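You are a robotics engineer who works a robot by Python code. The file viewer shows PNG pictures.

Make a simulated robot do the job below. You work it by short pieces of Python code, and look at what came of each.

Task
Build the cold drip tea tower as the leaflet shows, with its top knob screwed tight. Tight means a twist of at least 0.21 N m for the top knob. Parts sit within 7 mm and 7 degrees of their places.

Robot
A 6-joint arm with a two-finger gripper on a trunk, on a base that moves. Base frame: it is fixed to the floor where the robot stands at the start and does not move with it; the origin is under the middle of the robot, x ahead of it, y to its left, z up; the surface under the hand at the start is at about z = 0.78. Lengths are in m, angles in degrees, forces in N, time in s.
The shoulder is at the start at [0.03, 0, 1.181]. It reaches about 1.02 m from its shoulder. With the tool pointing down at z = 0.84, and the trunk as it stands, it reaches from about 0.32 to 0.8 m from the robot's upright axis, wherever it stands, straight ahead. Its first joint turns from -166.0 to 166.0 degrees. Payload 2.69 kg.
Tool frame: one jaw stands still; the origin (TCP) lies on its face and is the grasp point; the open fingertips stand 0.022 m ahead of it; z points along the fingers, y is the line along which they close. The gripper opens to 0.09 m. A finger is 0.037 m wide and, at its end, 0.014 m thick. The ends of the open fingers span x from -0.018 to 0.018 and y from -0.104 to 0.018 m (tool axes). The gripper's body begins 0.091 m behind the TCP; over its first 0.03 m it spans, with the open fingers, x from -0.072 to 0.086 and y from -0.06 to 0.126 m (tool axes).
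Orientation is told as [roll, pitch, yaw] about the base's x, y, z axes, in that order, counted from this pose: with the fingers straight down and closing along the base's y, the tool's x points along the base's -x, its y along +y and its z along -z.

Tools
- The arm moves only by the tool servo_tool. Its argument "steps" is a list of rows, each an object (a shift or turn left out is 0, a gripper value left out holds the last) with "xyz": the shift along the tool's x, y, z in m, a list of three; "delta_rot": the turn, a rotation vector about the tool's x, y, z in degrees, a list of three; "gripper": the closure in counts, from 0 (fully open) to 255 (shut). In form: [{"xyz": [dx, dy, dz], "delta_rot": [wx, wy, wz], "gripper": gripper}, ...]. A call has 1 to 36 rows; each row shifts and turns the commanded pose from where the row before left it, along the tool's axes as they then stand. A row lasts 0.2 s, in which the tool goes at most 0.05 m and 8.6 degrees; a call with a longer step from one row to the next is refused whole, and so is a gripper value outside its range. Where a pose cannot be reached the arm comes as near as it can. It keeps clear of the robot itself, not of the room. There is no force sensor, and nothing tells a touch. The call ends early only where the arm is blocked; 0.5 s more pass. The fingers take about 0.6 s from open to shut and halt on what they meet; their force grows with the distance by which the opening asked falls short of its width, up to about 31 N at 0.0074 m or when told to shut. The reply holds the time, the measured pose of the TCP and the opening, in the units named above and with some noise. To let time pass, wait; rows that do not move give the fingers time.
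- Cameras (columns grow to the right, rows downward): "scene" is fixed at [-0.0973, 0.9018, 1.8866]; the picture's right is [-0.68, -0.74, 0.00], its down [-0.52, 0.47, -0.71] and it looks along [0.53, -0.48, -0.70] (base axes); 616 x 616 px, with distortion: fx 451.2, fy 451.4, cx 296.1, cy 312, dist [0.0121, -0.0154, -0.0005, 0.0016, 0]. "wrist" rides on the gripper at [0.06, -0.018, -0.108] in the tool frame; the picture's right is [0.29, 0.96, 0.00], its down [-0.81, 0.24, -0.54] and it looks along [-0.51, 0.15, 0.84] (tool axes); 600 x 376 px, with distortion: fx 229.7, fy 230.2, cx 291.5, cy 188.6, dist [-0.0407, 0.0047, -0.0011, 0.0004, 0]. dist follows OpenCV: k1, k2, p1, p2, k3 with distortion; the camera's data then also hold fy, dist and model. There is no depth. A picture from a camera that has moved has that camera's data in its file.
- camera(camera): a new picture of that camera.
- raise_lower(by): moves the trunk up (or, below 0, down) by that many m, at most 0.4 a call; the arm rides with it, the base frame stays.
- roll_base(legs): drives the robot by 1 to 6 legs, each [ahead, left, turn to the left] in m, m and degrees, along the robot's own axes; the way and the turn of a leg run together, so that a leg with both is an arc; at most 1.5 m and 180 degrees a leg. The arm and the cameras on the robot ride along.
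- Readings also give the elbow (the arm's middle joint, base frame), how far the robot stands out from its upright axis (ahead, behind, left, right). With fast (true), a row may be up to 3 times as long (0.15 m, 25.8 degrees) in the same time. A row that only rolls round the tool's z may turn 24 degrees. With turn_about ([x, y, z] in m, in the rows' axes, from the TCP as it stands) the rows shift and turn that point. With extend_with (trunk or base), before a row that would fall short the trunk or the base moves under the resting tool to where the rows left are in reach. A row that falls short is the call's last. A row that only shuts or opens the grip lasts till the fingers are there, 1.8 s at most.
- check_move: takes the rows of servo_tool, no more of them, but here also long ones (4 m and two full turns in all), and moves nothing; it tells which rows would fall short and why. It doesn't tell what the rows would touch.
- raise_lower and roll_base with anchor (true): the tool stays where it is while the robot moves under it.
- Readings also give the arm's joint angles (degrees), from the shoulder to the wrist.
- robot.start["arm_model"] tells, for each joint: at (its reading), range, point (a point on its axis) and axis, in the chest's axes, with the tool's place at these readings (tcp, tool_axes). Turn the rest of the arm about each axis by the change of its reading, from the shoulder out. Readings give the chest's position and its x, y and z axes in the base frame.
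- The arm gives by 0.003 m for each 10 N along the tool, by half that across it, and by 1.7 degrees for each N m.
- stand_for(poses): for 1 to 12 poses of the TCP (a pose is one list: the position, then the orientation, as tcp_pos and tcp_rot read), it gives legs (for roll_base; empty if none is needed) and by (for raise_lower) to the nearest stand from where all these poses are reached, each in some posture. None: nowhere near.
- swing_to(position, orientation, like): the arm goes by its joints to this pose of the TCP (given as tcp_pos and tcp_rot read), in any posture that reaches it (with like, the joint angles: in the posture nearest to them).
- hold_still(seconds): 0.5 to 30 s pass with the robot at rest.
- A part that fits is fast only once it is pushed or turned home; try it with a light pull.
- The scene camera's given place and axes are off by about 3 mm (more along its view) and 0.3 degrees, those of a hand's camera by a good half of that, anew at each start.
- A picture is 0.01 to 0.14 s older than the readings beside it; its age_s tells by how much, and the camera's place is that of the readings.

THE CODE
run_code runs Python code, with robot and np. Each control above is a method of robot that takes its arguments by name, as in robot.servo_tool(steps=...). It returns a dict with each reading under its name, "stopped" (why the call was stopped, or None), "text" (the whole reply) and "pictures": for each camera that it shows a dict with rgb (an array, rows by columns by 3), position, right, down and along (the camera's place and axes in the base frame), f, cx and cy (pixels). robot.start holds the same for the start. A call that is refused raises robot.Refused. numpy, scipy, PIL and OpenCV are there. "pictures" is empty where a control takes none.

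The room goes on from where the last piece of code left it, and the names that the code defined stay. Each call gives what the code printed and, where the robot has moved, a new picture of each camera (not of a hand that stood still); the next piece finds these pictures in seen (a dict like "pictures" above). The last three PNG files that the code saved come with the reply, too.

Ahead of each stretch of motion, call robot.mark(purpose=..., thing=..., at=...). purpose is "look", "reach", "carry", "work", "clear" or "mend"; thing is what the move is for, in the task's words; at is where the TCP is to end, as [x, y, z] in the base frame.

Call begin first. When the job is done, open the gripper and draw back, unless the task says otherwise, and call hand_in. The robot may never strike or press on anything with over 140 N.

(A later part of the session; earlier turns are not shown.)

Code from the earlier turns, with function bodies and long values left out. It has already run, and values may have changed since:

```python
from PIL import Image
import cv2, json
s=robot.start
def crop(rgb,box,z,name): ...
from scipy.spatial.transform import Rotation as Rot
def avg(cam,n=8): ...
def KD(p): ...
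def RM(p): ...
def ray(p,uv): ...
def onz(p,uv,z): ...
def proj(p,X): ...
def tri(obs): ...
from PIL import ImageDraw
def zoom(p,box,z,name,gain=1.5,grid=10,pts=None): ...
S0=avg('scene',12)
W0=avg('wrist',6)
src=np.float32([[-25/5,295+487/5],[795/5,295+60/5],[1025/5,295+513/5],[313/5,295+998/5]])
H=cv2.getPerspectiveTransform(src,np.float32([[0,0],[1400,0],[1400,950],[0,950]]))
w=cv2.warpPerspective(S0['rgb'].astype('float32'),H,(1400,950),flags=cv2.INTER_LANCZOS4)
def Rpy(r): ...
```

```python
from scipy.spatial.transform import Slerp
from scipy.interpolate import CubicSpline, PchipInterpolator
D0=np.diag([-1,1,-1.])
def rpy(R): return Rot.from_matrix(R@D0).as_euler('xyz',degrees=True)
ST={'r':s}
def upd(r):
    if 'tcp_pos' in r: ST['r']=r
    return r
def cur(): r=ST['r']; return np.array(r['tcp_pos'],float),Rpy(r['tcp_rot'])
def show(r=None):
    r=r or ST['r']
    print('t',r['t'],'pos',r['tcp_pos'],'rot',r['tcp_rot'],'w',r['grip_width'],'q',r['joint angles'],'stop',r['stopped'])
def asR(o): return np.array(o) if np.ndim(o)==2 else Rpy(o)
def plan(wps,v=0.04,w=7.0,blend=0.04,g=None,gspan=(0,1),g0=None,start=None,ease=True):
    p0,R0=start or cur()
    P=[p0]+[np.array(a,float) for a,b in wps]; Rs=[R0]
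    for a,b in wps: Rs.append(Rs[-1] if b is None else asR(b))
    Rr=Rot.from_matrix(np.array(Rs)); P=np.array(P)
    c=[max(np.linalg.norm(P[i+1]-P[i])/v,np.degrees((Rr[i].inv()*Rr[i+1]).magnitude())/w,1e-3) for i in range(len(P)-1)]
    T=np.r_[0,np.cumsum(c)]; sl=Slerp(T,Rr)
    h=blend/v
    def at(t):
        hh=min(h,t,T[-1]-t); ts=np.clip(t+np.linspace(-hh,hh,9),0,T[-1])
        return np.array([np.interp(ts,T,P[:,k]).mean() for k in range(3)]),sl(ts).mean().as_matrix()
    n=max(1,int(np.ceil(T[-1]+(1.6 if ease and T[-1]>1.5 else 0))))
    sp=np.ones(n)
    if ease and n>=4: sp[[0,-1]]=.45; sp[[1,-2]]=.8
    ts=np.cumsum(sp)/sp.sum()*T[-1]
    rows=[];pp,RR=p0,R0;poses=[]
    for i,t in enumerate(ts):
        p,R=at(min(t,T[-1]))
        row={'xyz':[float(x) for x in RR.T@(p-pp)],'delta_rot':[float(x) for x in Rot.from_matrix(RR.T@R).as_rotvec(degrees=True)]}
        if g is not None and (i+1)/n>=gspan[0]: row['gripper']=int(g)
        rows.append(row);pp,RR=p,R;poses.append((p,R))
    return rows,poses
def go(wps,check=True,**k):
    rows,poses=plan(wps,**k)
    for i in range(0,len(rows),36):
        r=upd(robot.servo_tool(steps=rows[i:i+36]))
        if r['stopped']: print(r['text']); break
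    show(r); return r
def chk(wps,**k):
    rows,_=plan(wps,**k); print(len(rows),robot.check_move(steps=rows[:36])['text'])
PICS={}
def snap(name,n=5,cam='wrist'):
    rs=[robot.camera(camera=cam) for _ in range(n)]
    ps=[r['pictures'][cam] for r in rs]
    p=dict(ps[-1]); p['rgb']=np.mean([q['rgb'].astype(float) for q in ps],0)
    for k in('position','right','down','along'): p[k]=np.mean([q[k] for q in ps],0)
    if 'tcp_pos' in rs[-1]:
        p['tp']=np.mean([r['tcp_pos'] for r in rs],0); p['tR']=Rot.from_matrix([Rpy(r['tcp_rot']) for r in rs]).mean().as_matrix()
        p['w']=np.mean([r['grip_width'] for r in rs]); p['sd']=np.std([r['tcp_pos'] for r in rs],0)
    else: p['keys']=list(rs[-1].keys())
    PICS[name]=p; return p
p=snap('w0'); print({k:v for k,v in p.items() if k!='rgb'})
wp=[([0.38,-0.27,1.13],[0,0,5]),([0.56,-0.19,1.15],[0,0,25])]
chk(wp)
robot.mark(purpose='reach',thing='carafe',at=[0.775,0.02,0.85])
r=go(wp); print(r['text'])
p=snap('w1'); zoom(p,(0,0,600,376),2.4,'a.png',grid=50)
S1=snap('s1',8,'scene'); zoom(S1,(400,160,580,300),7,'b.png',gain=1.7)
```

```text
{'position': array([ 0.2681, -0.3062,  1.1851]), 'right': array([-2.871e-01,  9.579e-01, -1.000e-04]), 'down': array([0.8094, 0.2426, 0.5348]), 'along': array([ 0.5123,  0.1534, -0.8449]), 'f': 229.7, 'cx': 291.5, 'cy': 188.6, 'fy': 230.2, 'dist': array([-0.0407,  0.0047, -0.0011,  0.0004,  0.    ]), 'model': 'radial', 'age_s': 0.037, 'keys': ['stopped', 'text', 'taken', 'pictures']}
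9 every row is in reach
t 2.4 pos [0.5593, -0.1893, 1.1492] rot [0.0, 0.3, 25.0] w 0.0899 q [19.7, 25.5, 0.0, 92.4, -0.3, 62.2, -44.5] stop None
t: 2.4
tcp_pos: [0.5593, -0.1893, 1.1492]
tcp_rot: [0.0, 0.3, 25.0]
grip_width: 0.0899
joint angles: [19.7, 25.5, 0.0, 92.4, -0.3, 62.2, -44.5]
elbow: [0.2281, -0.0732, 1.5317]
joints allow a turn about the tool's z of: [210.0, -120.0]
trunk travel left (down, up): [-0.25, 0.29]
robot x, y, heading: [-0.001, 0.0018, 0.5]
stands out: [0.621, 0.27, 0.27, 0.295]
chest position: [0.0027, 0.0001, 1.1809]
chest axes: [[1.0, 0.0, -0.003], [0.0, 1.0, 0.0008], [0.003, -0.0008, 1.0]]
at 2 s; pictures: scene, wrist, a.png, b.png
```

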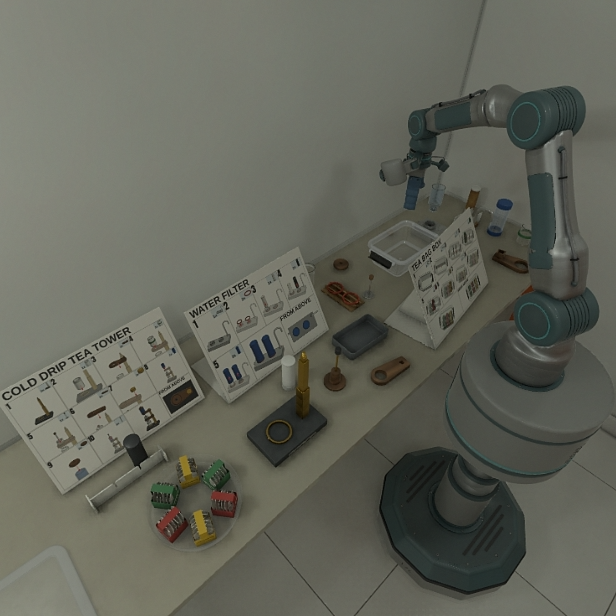

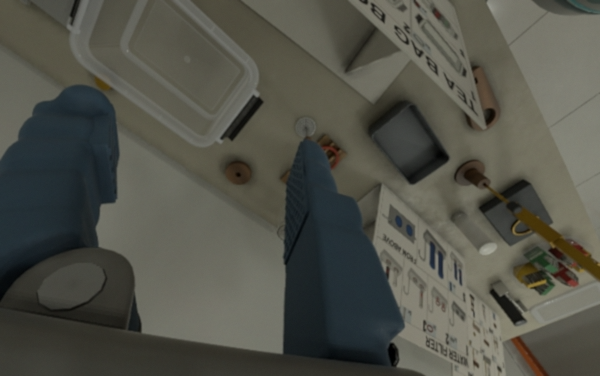

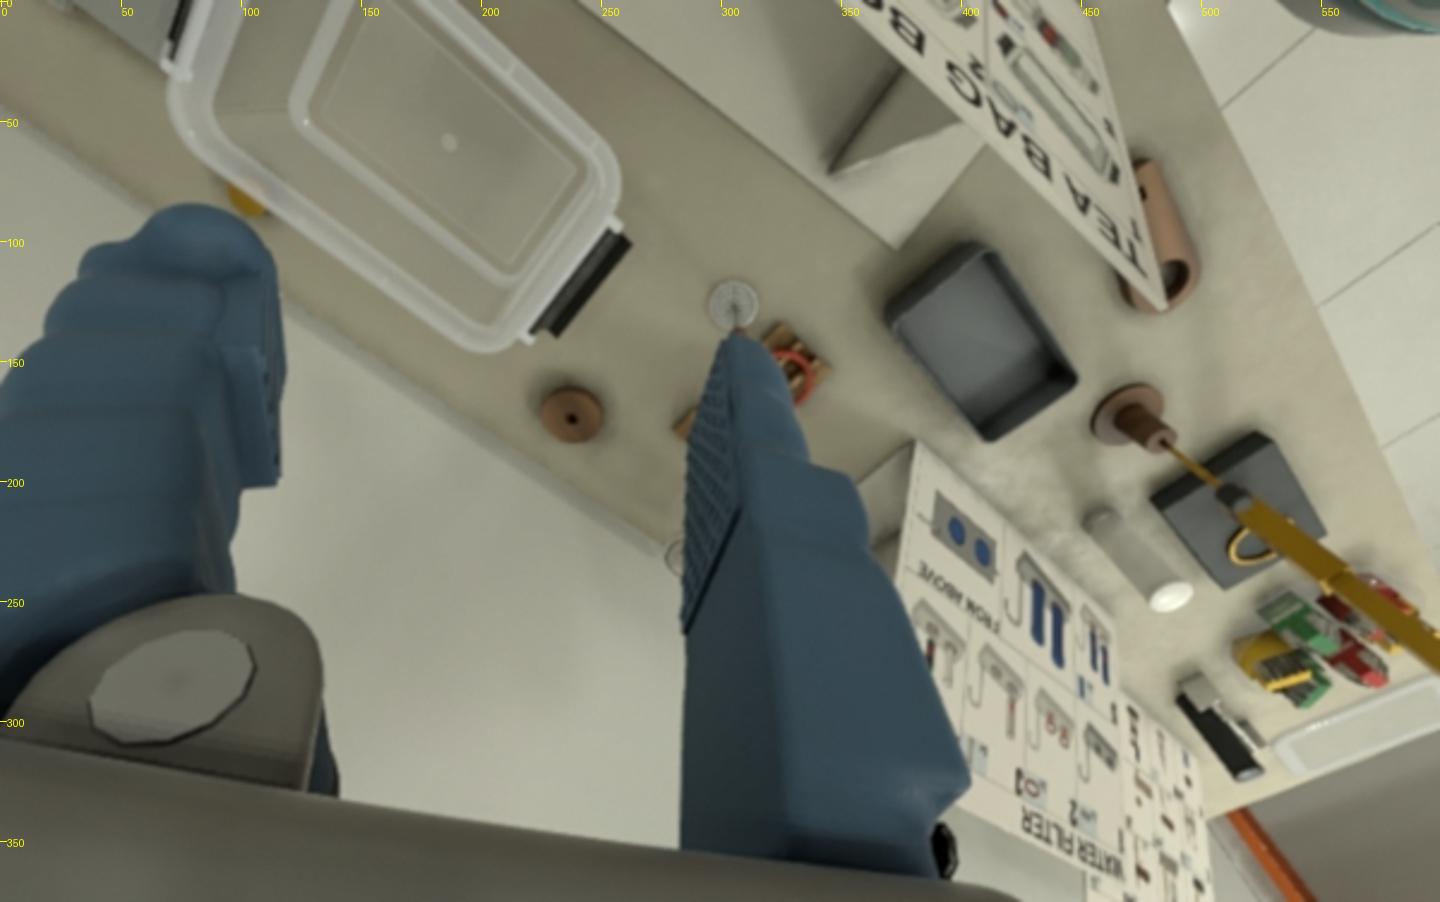

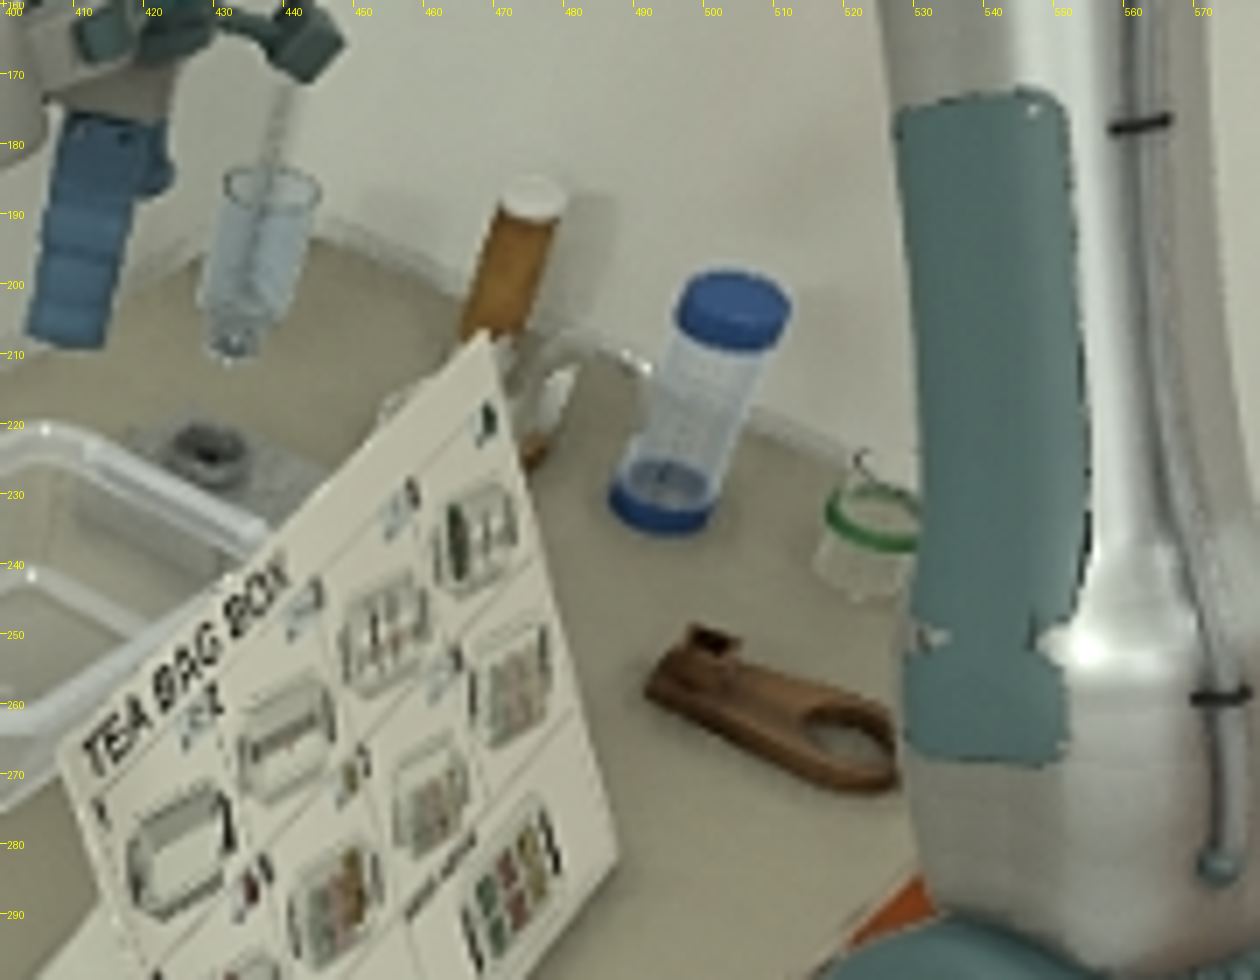

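```python
def snap(name,n=5,cam='wrist'):
    ps=[robot.camera(camera=cam)['pictures'][cam] for _ in range(n)]
    p=dict(ps[-1]); p['rgb']=np.mean([q['rgb'].astype(float) for q in ps],0)
    p['tp'],p['tR']=cur(); p['w']=ST['r']['grip_width']; p['cam']=cam; p['r']={k:v for k,v in ST['r'].items() if k not in('pictures','arm_model')}
    PICS[name]=p; return p
w1=PICS['w1']; w1['tp'],w1['tR']=cur()
W0['tp'],W0['tR']=np.array(s['tcp_pos']),Rpy(s['tcp_rot']); PICS['w0']=W0
print('knob',onz(w1,(103,82),.795),'lid',onz(w1,(238,174),.795),'press',onz(w1,(305.5,126.5),.783))
print('lid',tri([(S0,(340.5,262.5)),(w1,(238,174))]))
print('press',tri([(S0,(368,294.5)),(w1,(305.5,126.5))]))
print('needle top',tri([(W0,(566.5,253.5)),(w1,(514,207))]))
print('white top',tri([(W0,(560,280)),(w1,(488,248))]))
print('wf BR',tri([(S0,(328.5,330)),(w1,(381,183))]))
print('wall',onz(w1,[(20,52),(130,128),(270,226)],.78))
wp=[([0.68,-0.09,1.12],[0,0,65]),([0.745,-0.02,1.04],[0,0,90])]
chk(wp)
r=go(wp)
p=snap('w2'); zoom(p,(0,0,600,376),2.4,'a.png',grid=50)
S2=snap('s2',8,'scene'); zoom(S2,(270,130,420,300),6,'b.png',gain=1.7)
```

```text
knob [ 0.78955135 -0.46327375  0.795     ] lid [ 0.78134442 -0.15596152  0.795     ] press [ 0.60090095 -0.11281829  0.783     ]
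lid (array([ 0.7900554 , -0.15403505,  0.80013068]), [array([1.9, 1.9]), array([-1.9,  4.1])])
press (array([ 0.60903392, -0.10974369,  0.78637558]), [array([2.3, 1.2]), array([-1.5,  4.3])])
needle top (array([0.42052335, 0.25518894, 0.91897301]), [array([0.7, 0.2]), array([-0.6, -0.2])])
white top (array([0.50154056, 0.36793546, 0.89552842]), [array([0.1, 0. ]), array([-0.1, -0. ])])
wf BR (array([0.58510005, 0.12099154, 0.78482513]), [array([1.7, 1.2]), array([-1.2,  2.6])])
wall [[ 0.85058989 -0.61333761  0.78      ]
 [ 0.85282732 -0.39338523  0.78      ]
 [ 0.86544951  0.00446513  0.78      ]]
11 every row is in reach
t 5.8 pos [0.7457, -0.0185, 1.0444] rot [-0.4, -0.2, 90.0] w 0.0899 q [1.5, 53.2, 0.0, 59.2, 0.2, 67.1, -91.5] stop None
at 6 s; pictures: scene, wrist, a.png, b.png
```

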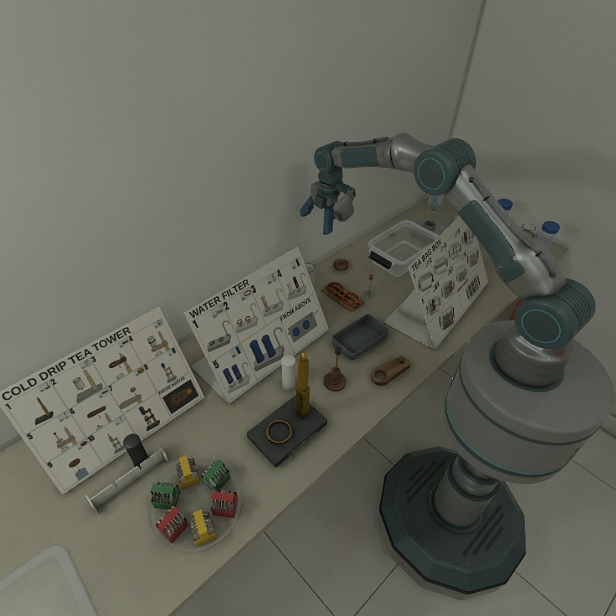

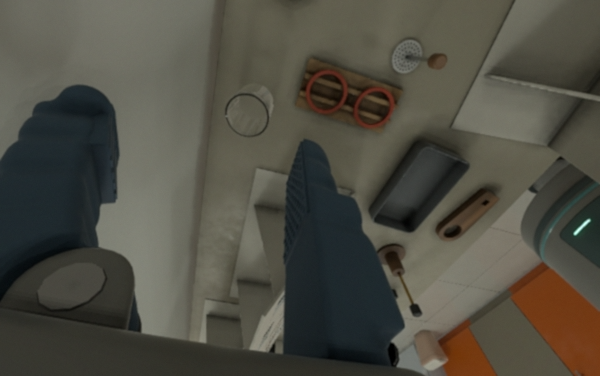

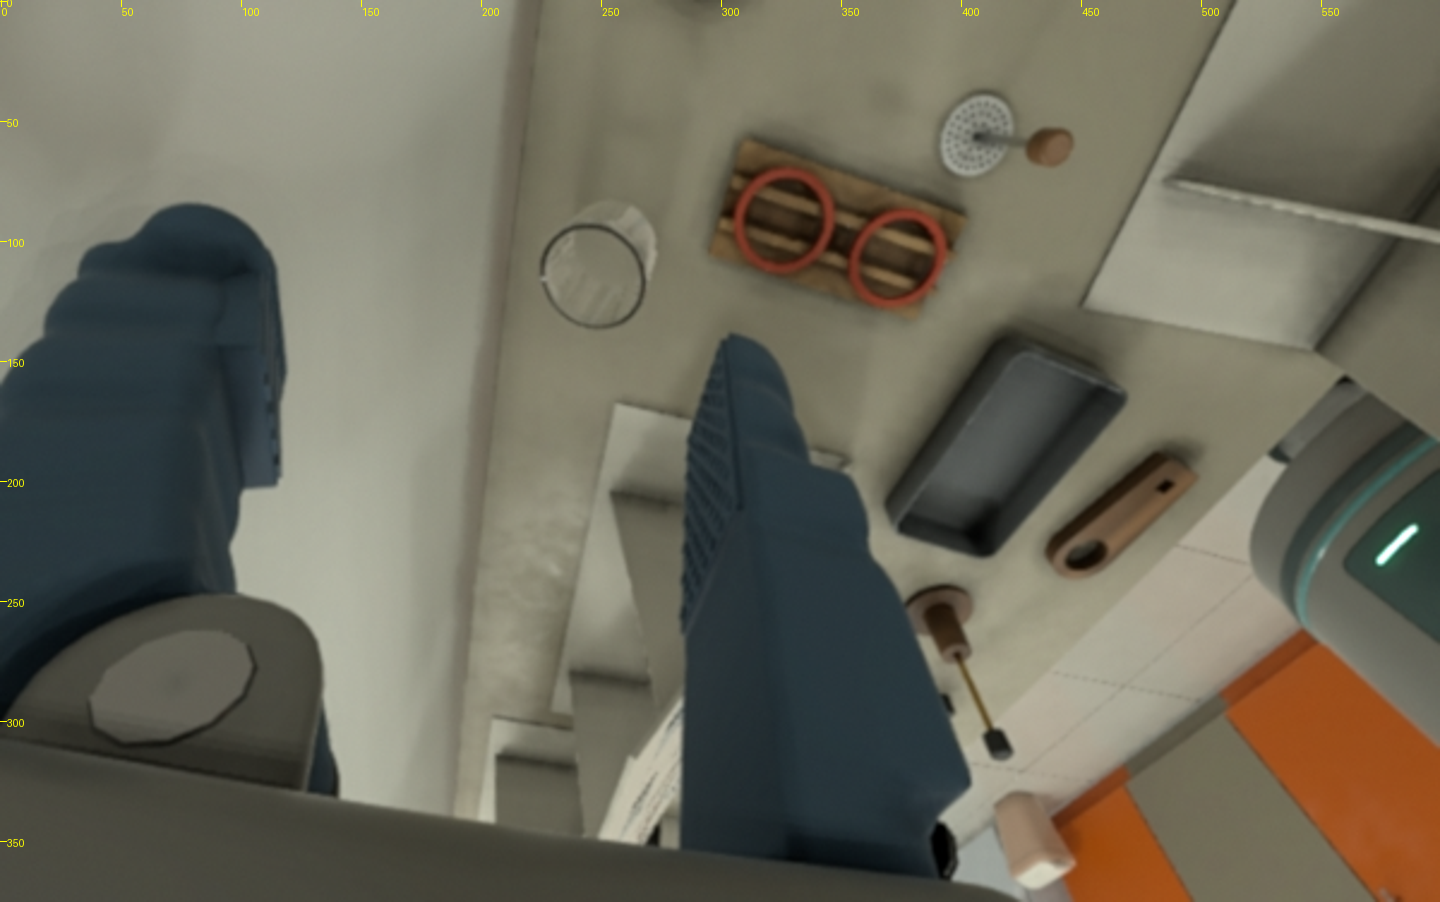

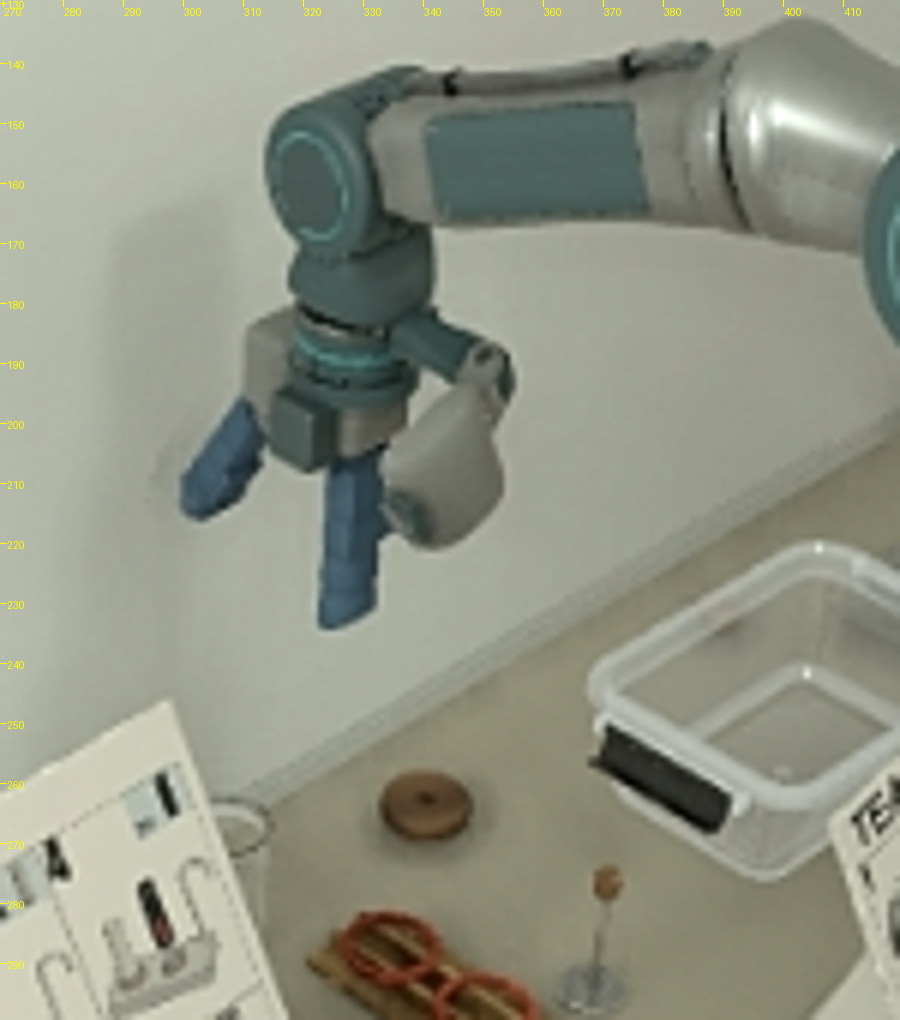

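```python
w2=PICS['w2']
def tray(uv):
    d=ray(w2,uv); return w2['tR'].T@(w2['position']-w2['tp']), d@w2['tR']
def ontx(uv,x):
    o,d=tray(uv); return o+d*((x-o[0])/d[0])
for uv in [(72,287),(116,200),(118,150),(112,110),(79,85),(303,139),(284,262),(308,212),(286,178)]:
    print(uv,[np.round(ontx(uv,x),4) for x in (0.025,0.018,0)])
zoom(w2,(200,20,460,150),5.5,'a.png',grid=10)
zoom(w2,(360,130,510,330),6,'b.png',grid=10)
zoom(w1,(215,90,565,270),4.3,'c.png',grid=10)
```

```text
(72, 287) [array([ 0.025 , -0.0374, -0.0904]), array([ 0.018 , -0.0416, -0.0867]), array([ 0.    , -0.0523, -0.0773])]
(116, 200) [array([ 0.025 , -0.0426, -0.072 ]), array([ 0.018 , -0.0478, -0.0647]), array([ 0.    , -0.0613, -0.0457])]
(118, 150) [array([ 0.025 , -0.0532, -0.0539]), array([ 0.018 , -0.0605, -0.0429]), array([ 0.    , -0.0794, -0.0145])]
(112, 110) [array([ 0.025 , -0.0694, -0.0305]), array([ 0.018 , -0.0801, -0.0147]), array([ 0.    , -0.1075,  0.0259])]
(79, 85) [array([ 0.025 , -0.091 , -0.0158]), array([ 0.018 , -0.106 ,  0.0029]), array([ 0.    , -0.1446,  0.0511])]
(303, 139) [array([ 0.025 , -0.0004, -0.0056]), array([0.018 , 0.0029, 0.0152]), array([0.    , 0.0114, 0.0687])]
(284, 262) [array([ 0.025 , -0.0078, -0.0787]), array([ 0.018 , -0.006 , -0.0726]), array([ 0.    , -0.0013, -0.0571])]
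(308, 212) [array([ 0.025 , -0.0017, -0.0608]), array([ 0.018 ,  0.0014, -0.0512]), array([ 0.    ,  0.0092, -0.0264])]
(286, 178) [array([ 0.025, -0.008, -0.046]), array([ 0.018 , -0.0062, -0.0334]), array([ 0.    , -0.0016, -0.0009])]
at 6 s; pictures: a.png, b.png, c.png
```

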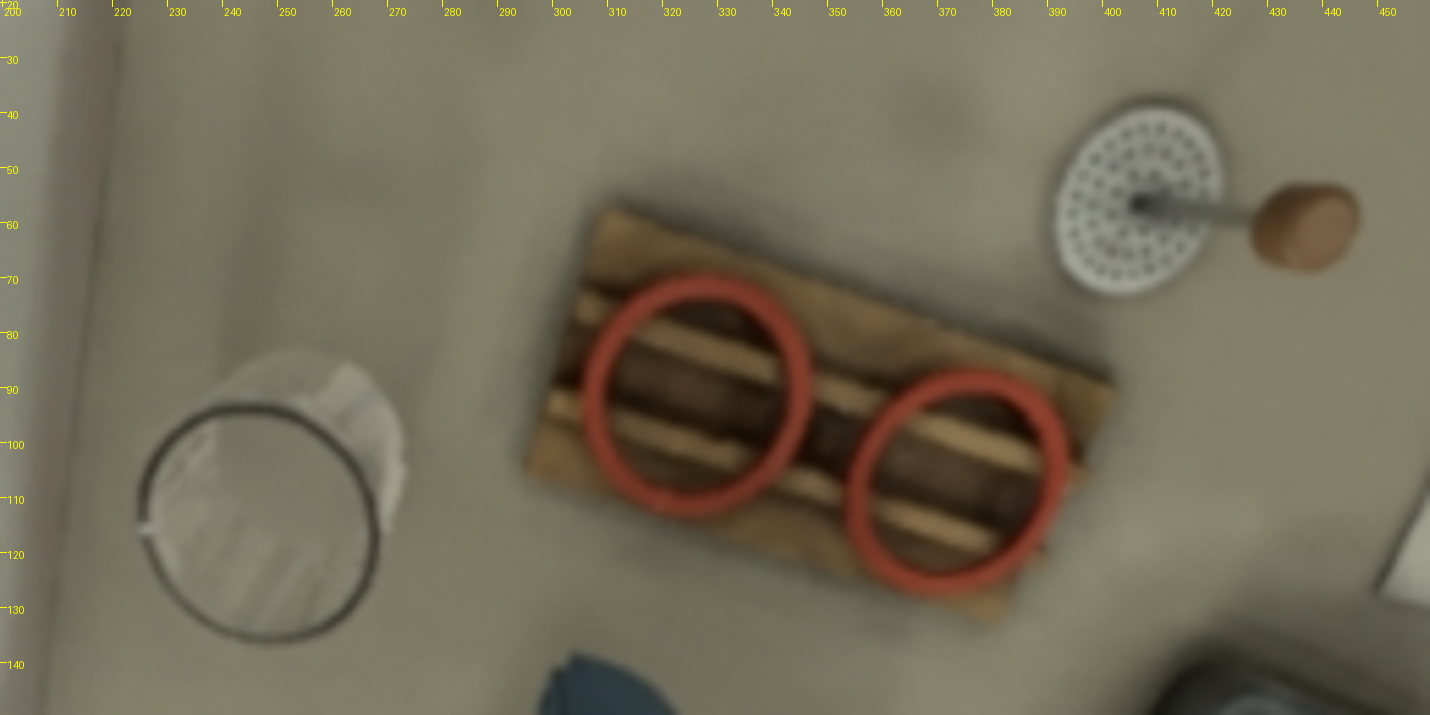

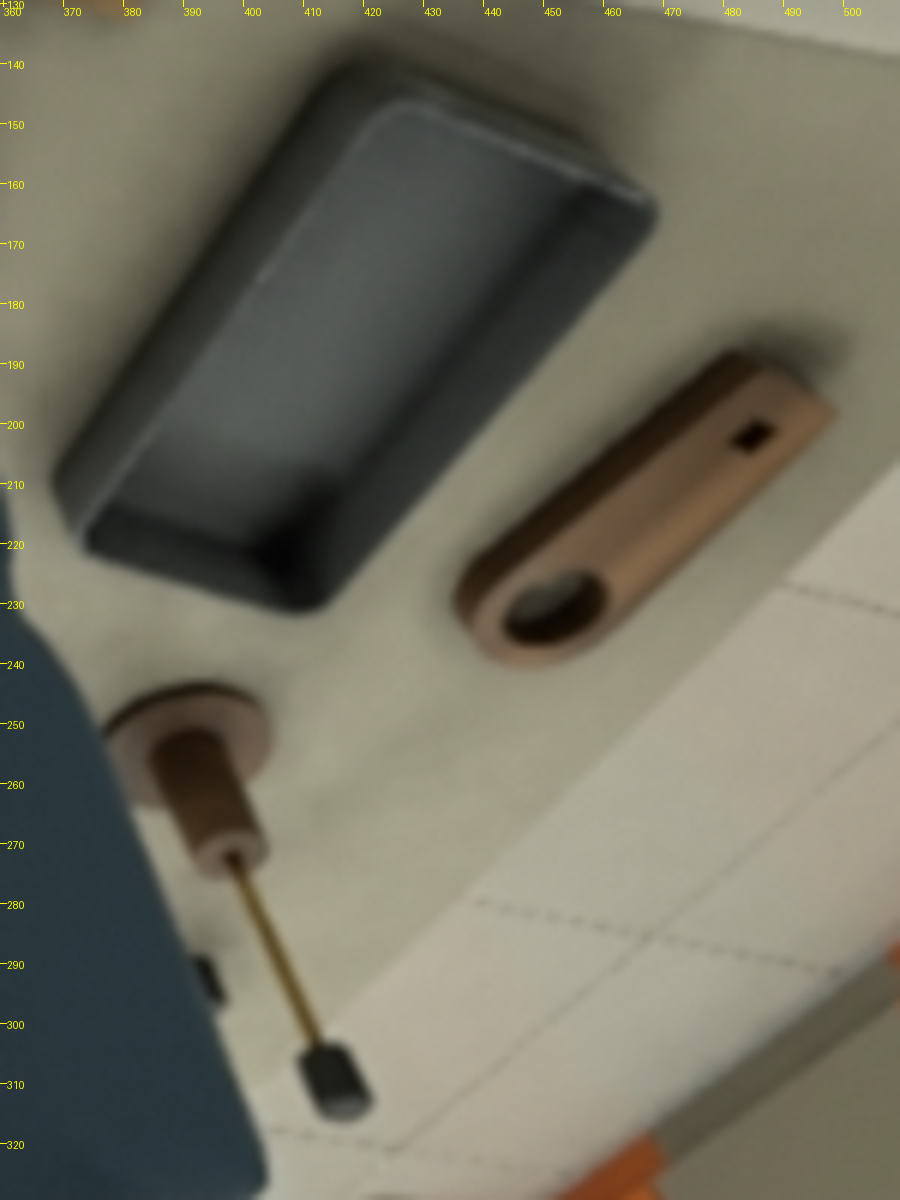

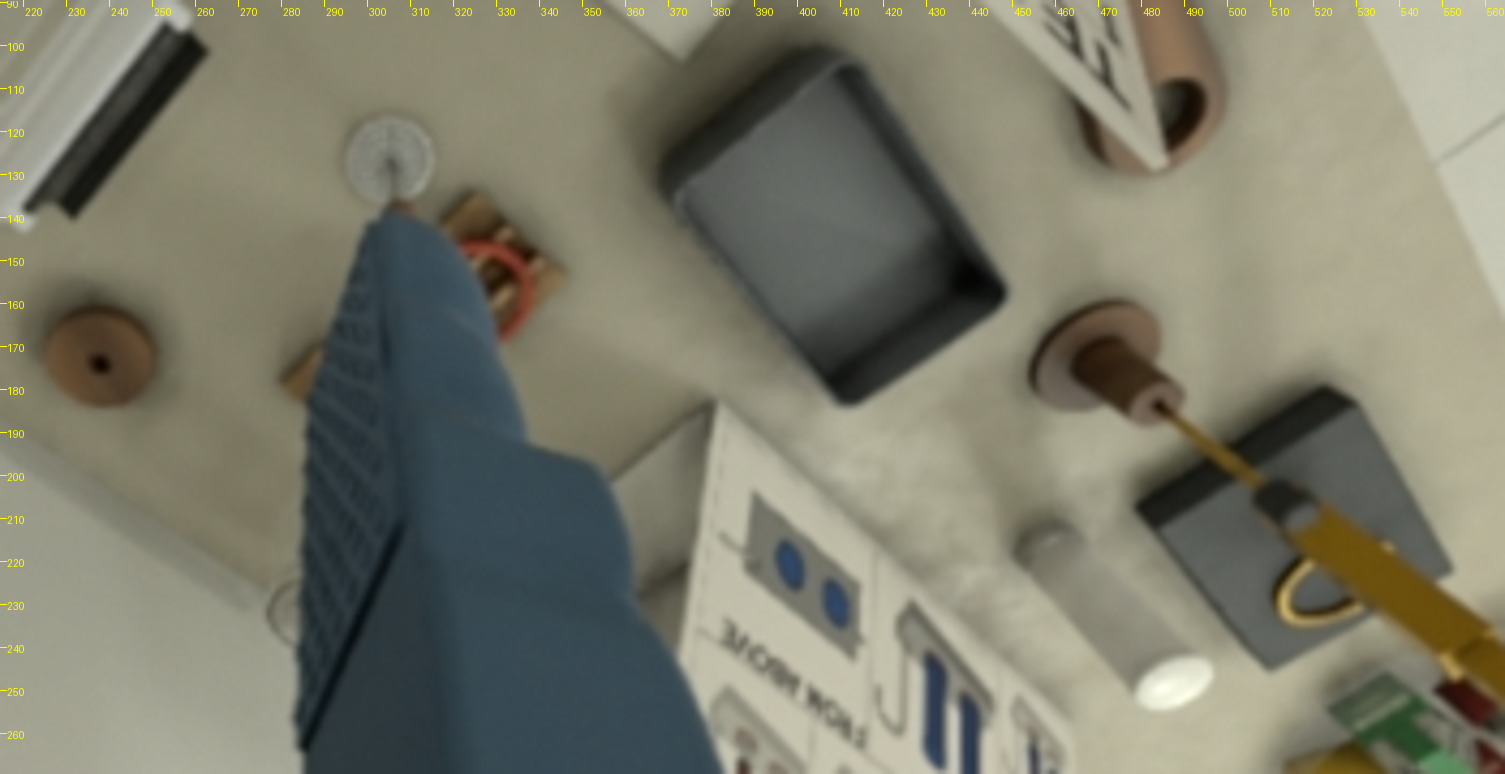

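```python
from scipy.optimize import least_squares
from scipy.ndimage import map_coordinates, gaussian_filter
PICS['s0']=S0; S0['cam']='scene'; W0['cam']='wrist'; w1['cam']='wrist'
for k in('s1','s2'): PICS[k]['cam']='scene'
OBS={}
def add(pic,box,z,**k):
    for n,(X,Y) in k.items(): OBS.setdefault(n,{})[pic]=np.array([box[0]+X/z-.5,box[1]+Y/z-.5])
add('w2',(200,20),5.5,disc=(1138,201),ring1=(697,394),ring2=(957,481),pB=(1114,381),pC=(1000,628),pD=(526,470),pknob=(1305,227))
add('w2',(360,130),6,sq1=(753,436),hole1=(555,608),hold=(232,859),nknob=(335,1081))
add('w1',(215,90),4.3,lid=(100,363),disc=(390,160),hold=(1158,405),white=(1174,682),bA=(1357,403),bB=(1451,568),bC=(1270,669),tbTL=(1163,172),pB=(474,190),pC=(568,273),nknob=(1285,503))
add('s0',(290,240),11,lid=(560,253),disc=(862,603),pknob=(894,408),ring1=(497,527),ring2=(669,640),pD=(340,551),pC=(676,793),pB=(823,686))
add('s0',(240,335),7,sq1=(1130,190),hole1=(985,279),hold=(672,243),nknob=(686,110),white=(338,178),bC=(48,692),bB=(248,912),bA=(609,594))
add('s0',(400,160),7,sq2=(708,640),tbTL=(55,752))
add('w0',(0,0),2.2,sq1=(1042,325),hole1=(1106,363),hold=(1164,490),nknob=(1247,557),white=(1232,615),tbTL=(1035,657),sq2=(107,149))
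CAL={'wrist':np.zeros(6),'scene':np.zeros(6)}; PO={}
def C(name,cal=None,po=None):
    p=PICS[name]; c=(cal or CAL)[p['cam']]; M=RM(p); q=dict(p)
    q['position']=p['position']+c[:3]@M; M2=Rot.from_rotvec(c[3:]).as_matrix()@M
    e=(po if po is not None else PO).get(name)
    if e is not None:
        Re=Rot.from_rotvec(e[3:]).as_matrix(); piv=p['tp']
        q['position']=piv+Re@(q['position']-piv)+e[:3]; M2=M2@Re.T
    q['right'],q['down'],q['along']=M2; return q
PT={}
def BA(verbose=True,sp=0.0004,sr=0.08):
    names=[n for n in OBS if len(OBS[n])>1]; pics=sorted({k for n in names for k in OBS[n]}); wp=[k for k in pics if PICS[k]['cam']=='wrist']
    X0=np.array([tri([(C(k),uv) for k,uv in OBS[n].items()])[0] for n in names])
    by={k:([i for i,n in enumerate(names) if k in OBS[n]],np.array([OBS[n][k] for n in names if k in OBS[n]])) for k in pics}
    def un(x): return {'wrist':x[:6],'scene':x[6:12]},{k:x[12+6*i:18+6*i] for i,k in enumerate(wp)},x[12+6*len(wp):].reshape(-1,3)
    def f(x):
        cal,po,X=un(x); r=[]
        for k in pics: r.append(((proj(C(k,cal,po),X[by[k][0]])-by[k][1])/0.5).ravel())
        r+= [x[:3]/.002,x[3:6]/np.radians(.2),x[6:9]/.004,x[9:12]/np.radians(.35)]
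        for k in wp: r+=[po[k][:3]/sp,po[k][3:]/np.radians(sr)]
        return np.concatenate(r)
    x0=np.r_[CAL['wrist'],CAL['scene'],np.zeros(6*len(wp)),X0.ravel()]
    R=least_squares(f,x0,x_scale=1e-3,loss='soft_l1',f_scale=2); cal,po,X=un(R.x)
    CAL.update(cal); PO.update(po); sd=np.sqrt(np.diag(np.linalg.inv(R.jac.T@R.jac)))
    for k,o in(('wrist',0),('scene',6)): print(k,np.round(cal[k][:3]*1e3,1),np.round(np.degrees(cal[k][3:]),2),'sd',np.round(sd[o:o+3]*1e3,1),np.round(np.degrees(sd[o+3:o+6]),2))
    for n,x in zip(names,X):
        PT[n]=x
        if verbose is True or (verbose and n in verbose): print(n,np.round(x,4),{k:np.round(proj(C(k),x)-uv,1).tolist() for k,uv in OBS[n].items()})
    if verbose:
        for k in wp: print(k,np.round(po[k][:3]*1e3,1),np.round(np.degrees(po[k][3:]),2))
np.set_printoptions(suppress=True,precision=4,linewidth=160)
BA()
```

```text
wrist [-0.8 -1.5 -1.4] [ 0.39 -0.09  0.12] sd [1.4 1.7 1.9] [0.18 0.15 0.14]
scene [ 1.3  2.7 -0.5] [ 0.33 -0.43  0.06] sd [3.4 3.7 3.6] [0.16 0.13 0.2 ]
disc [ 0.6032 -0.1121  0.7807] {'w2': [-0.1, 0.1], 'w1': [-0.1, -0.1], 's0': [0.1, -0.2]}
ring1 [ 0.6983 -0.0358  0.7966] {'w2': [0.0, -0.0], 's0': [-0.0, -0.0]}
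ring2 [ 0.6222 -0.0361  0.7979] {'w2': [0.0, -0.0], 's0': [-0.0, 0.0]}
pB [ 0.5862 -0.0712  0.7811] {'w2': [0.0, 0.3], 'w1': [-0.3, -0.3], 's0': [-0.2, -0.2]}
pC [0.5835 0.0005 0.7817] {'w2': [-0.1, -0.5], 'w1': [0.8, 0.3], 's0': [0.1, -0.0]}
pD [ 0.7349 -0.0009  0.7829] {'w2': [-0.0, 0.0], 's0': [0.1, 0.0]}
pknob [ 0.6034 -0.1116  0.8636] {'w2': [0.0, -0.0], 's0': [-0.1, 0.0]}
sq1 [0.3227 0.061  0.7954] {'w2': [-0.0, 0.2], 's0': [0.1, -0.0], 'w0': [-0.1, -0.1]}
hole1 [0.3352 0.1452 0.7936] {'w2': [0.0, 0.0], 's0': [0.0, 0.0], 'w0': [-0.0, -0.0]}
hold [0.4187 0.2568 0.836 ] {'w2': [0.2, -0.0], 'w1': [0.1, 0.4], 's0': [-0.0, 0.1], 'w0': [-0.2, -0.2]}
nknob [0.4191 0.2553 0.9201] {'w2': [-0.1, -0.2], 'w1': [0.1, 0.1], 's0': [0.2, 0.0], 'w0': [-0.0, 0.1]}
lid [ 0.7825 -0.1557  0.7972] {'w1': [-0.0, 0.0], 's0': [0.0, 0.0]}
white [0.5008 0.3696 0.8971] {'w1': [0.2, -0.1], 's0': [0.1, 0.3], 'w0': [-0.2, 0.3]}
bA [0.3317 0.3803 0.8035] {'w1': [-0.0, 0.0], 's0': [0.1, 0.0]}
bB [0.33   0.5698 0.7996] {'w1': [0.1, -0.2], 's0': [-0.2, -0.1]}
bC [0.4476 0.5684 0.8019] {'w1': [-0.0, 0.0], 's0': [0.0, 0.0]}
tbTL [ 0.4362 -0.0462  1.0431] {'w1': [-0.7, -0.5], 's0': [-0.2, 0.0], 'w0': [0.8, 0.3]}
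sq2 [ 0.3928 -0.6423  0.821 ] {'s0': [0.1, 0.1], 'w0': [-0.0, 0.0]}
w0 [-0.   0.2  0.3] [ 0.02 -0.05 -0.01]
w1 [-0.  -0.2 -0.2] [0.01 0.   0.05]
w2 [ 0.   0.  -0.1] [-0.   -0.01 -0.01]
at 6 s; pictures: none, as the robot has not moved
```

```python
def circ(c,r,a,n=None):
    a=np.radians(np.asarray(a,float))
    if n is None: e1,e2=np.array([1,0,0.]),np.array([0,1,0.])
    else:
        n=np.array(n)/np.linalg.norm(n); e1=np.cross([0,1,0],n); e1/=np.linalg.norm(e1); e2=np.cross(n,e1)
    return np.asarray(c)+r*(np.cos(a)[:,None]*e1+np.sin(a)[:,None]*e2)
def chan(p,ch):
    a=p['rgb']; return a.mean(2) if ch is None else a@np.array(ch,float)
def findedge(img,uv,nrm,mode,win,mn=1.0):
    t=np.arange(-win,win+.01,.1); out=[];ok=[]
    for u,n in zip(uv,nrm):
        tg=np.array([-n[1],n[0]]); tt=np.arange(-win-2,win+2.01,.1)
        pr=np.mean([map_coordinates(img,[(u[1]+tt*n[1]+k*tg[1]),(u[0]+tt*n[0]+k*tg[0])],order=3,mode='nearest',prefilter=False) for k in(-.7,0,.7)],0)
        if mode in('dark','bright'):
            sc=(pr[:-40]+pr[40:])/2-pr[20:-20]; sc=sc if mode=='dark' else -sc
        else:
            sc=(pr[25:-15]-pr[15:-25]); sc={'up':sc,'down':-sc,'any':abs(sc)}[mode]
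        i=np.argmax(sc); out.append(u+t[i]*n); ok.append(0<i<len(t)-1 and sc[i]>mn)
    return np.array(out),np.array(ok)
def fitcirc(c,r,views,fix={},win=3,its=3,verbose=True):
    # views: (name,mode,angles,channel)
    x=np.r_[c,r].astype(float); keys='xyzr'
    for k,v in fix.items(): x[keys.index(k)]=v
    fr=[i for i,k in enumerate(keys) if k not in fix]
    for it in range(its):
        E=[]
        for name,mode,ang,ch in views:
            p=C(name) if isinstance(name,str) else name; ang=np.array(ang,float); uv=proj(p,circ(x[:3],x[3],ang)); tg=proj(p,circ(x[:3],x[3],ang+1))-uv
            n=np.c_[tg[:,1],-tg[:,0]]; n/=np.linalg.norm(n,axis=1)[:,None]; n*=np.sign(np.sum(n*(uv-proj(p,x[:3])),1))[:,None]
            e,ok=findedge(chan(p,ch),uv,n,mode,win if it==0 else max(1.5,win/2)); E.append((p,ang[ok],e[ok],n[ok]))
        def f(y):
            xx=x.copy(); xx[fr]=y
            return np.concatenate([np.sum((proj(p,circ(xx[:3],xx[3],a))-e)*n,1) for p,a,e,n in E if len(a)])
        R=least_squares(f,x[fr],x_scale=1e-3,loss='soft_l1',f_scale=.3); x[fr]=R.x
    if verbose: print('circle',x,'rms %.2f'%np.sqrt(np.mean(R.fun**2)),'n',[len(e[1]) for e in E])
    return x
A360=np.arange(0,360,6)
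X,_=tri([(C('w2'),(246.5,114.5)),(C('s0'),(306.5,267))]); print(X)
car=fitcirc(X,.027,[('w2','dark',A360,None),('s0','dark',np.arange(150,350,6),None)])
cb=np.r_[car[:2],.779]
zoom(w2,(215,70,295,145),12,'a.png',pts=np.r_[proj(C('w2'),circ(car[:3],car[3],A360)),proj(C('w2'),circ(cb,car[3],A360))])
zoom(S0,(290,250,330,295),16,'b.png',pts=np.r_[proj(C('s0'),circ(car[:3],car[3],A360)),proj(C('s0'),circ(cb,car[3],A360))])
X=onz(C('s0'),(278.6,431.1),.806);print(X)
ring=fitcirc(X,.033,[('s0','bright',A360,(1,.5,-1.5)),('w1','bright',np.arange(-30,110,6),(1,.5,-1.5))])
zoom(w1,(480,180,560,250),12,'c.png',pts=proj(C('w1'),circ(ring[:3],ring[3],A360)))
print('post top',[onz(C('s0'),(303,351),z) for z in(1.05,1.06,1.07,1.08)], 'post foot corner',onz(C('s0'),(302,418.5),.802))
print('wall',onz(C('w2'),[(221,10),(212,120),(203,200),(197,280)],.779))
print('wf TR',[onz(C('s0'),(297.7,246),z) for z in (1.03,1.043,1.05)],'stand',onz(C('w2'),(256,167),.78),onz(C('w2'),(354,191),.78))
```

```text
[0.7967 0.0123 0.8584]
circle [0.7956 0.0133 0.859  0.0267] rms 0.22 n [60, 34]
[0.3924 0.5019 0.806 ]
circle [0.39   0.5038 0.8116 0.0318] rms 0.13 n [60, 24]
post top [array([0.4043, 0.406 , 1.05  ]), array([0.3983, 0.412 , 1.06  ]), array([0.3922, 0.4179, 1.07  ]), array([0.3862, 0.4239, 1.08  ])] post foot corner [0.3799 0.4273 0.802 ]
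wall [[ 0.8642 -0.0884  0.779 ]
 [ 0.858   0.0617  0.779 ]
 [ 0.8578  0.2299  0.779 ]
 [ 0.852   0.5022  0.779 ]]
wf TR [array([0.7415, 0.1096, 1.03  ]), array([0.7287, 0.1216, 1.043 ]), array([0.7218, 0.1281, 1.05  ])] stand [0.7705 0.1249 0.78  ] [0.5768 0.1206 0.78  ]
at 6 s; pictures: a.png, b.png, c.png
```

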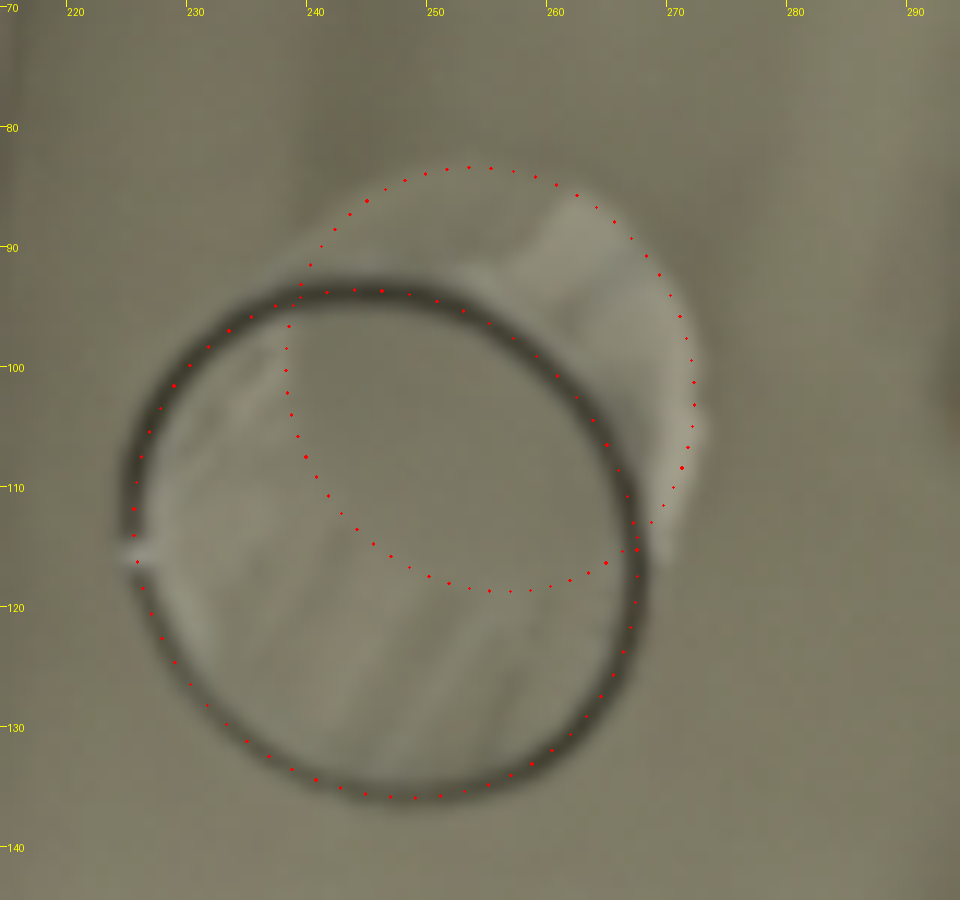

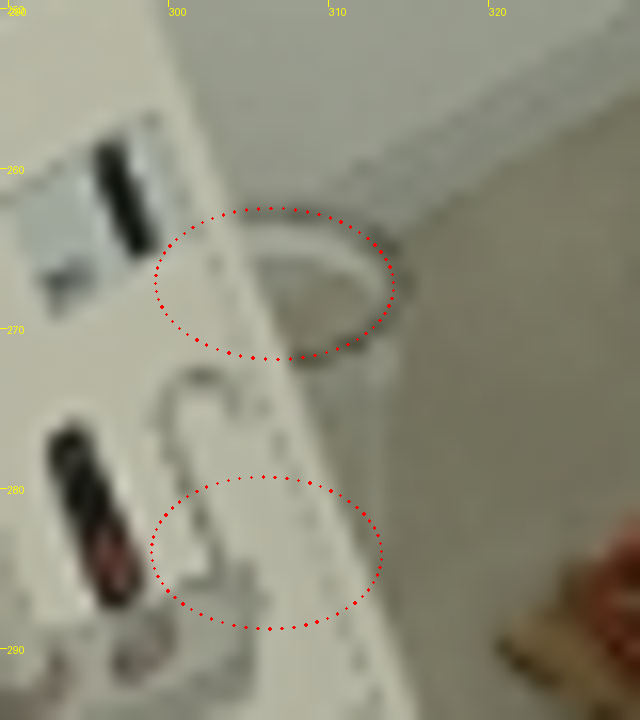

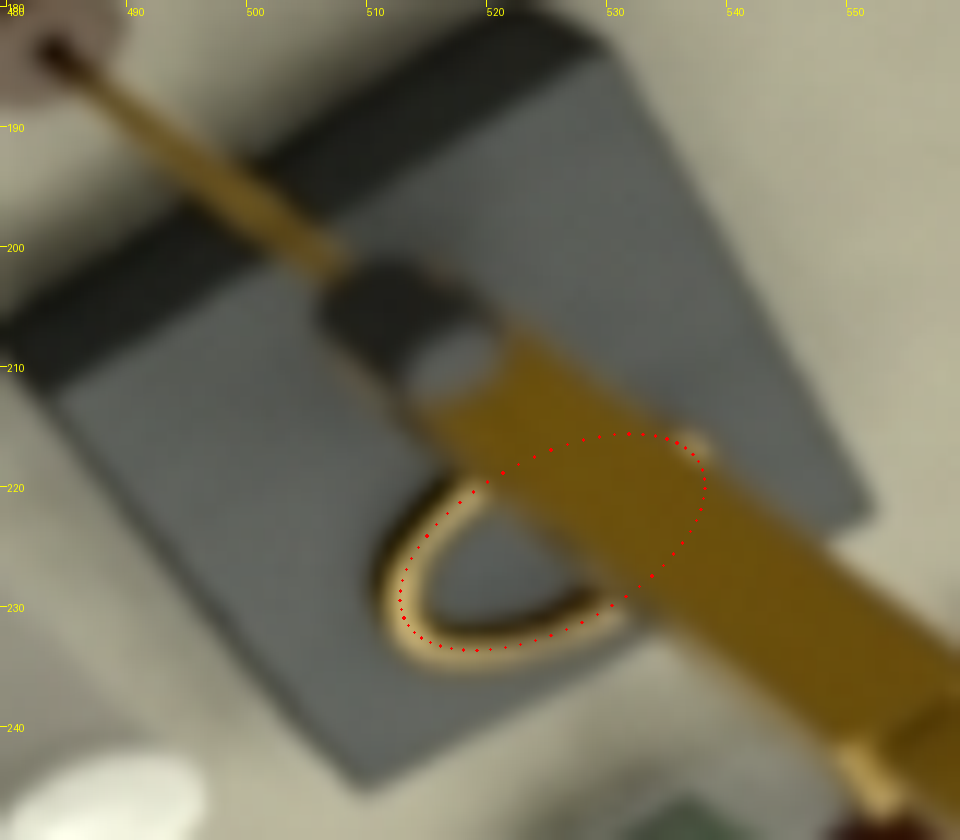

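```python
def onplane(p,uv,P0,n):
    d=ray(p,uv);o=p['position'];return o+d*np.asarray(((np.array(P0)-o)@n)/(d@n))[...,None]
s2=C('s2')
for uv in [(324,233.5),(303,215.5),(299.5,211),(311,196),(331,230),(313,205)]:
    print(uv,w2['tR'].T@(onplane(s2,uv,w2['tp'],w2['tR'][:,0])-w2['tp']))
wp=[([0.762,0.010,0.98],[0,0,90]),([0.765,0.0133,0.895],[0,0,90])]
chk(wp)
r=go(wp,g=46,v=0.035)
p=snap('w3'); zoom(p,(0,0,600,376),2.4,'a.png',grid=50)
snap('s3',8,'scene'); zoom(PICS['s3'],(270,180,390,300),8,'b.png',gain=1.7)
```

```text
(324, 233.5) [-0.     -0.0045  0.032 ]
(303, 215.5) [-0.     -0.1068  0.0119]
(299.5, 211) [-0.     -0.1246  0.0026]
(311, 196) [ 0.     -0.0725 -0.078 ]
(331, 230) [-0.      0.0251  0.0028]
(313, 205) [-0.     -0.0616 -0.0498]
6 every row is in reach
t 7.6 pos [0.7642, 0.0134, 0.8942] rot [0.3, -0.1, 89.9] w 0.0742 q [-1.0, 67.8, 0.0, 53.7, 0.1, 58.4, -88.9] stop None
at 8 s; pictures: scene, wrist, a.png, b.png
```

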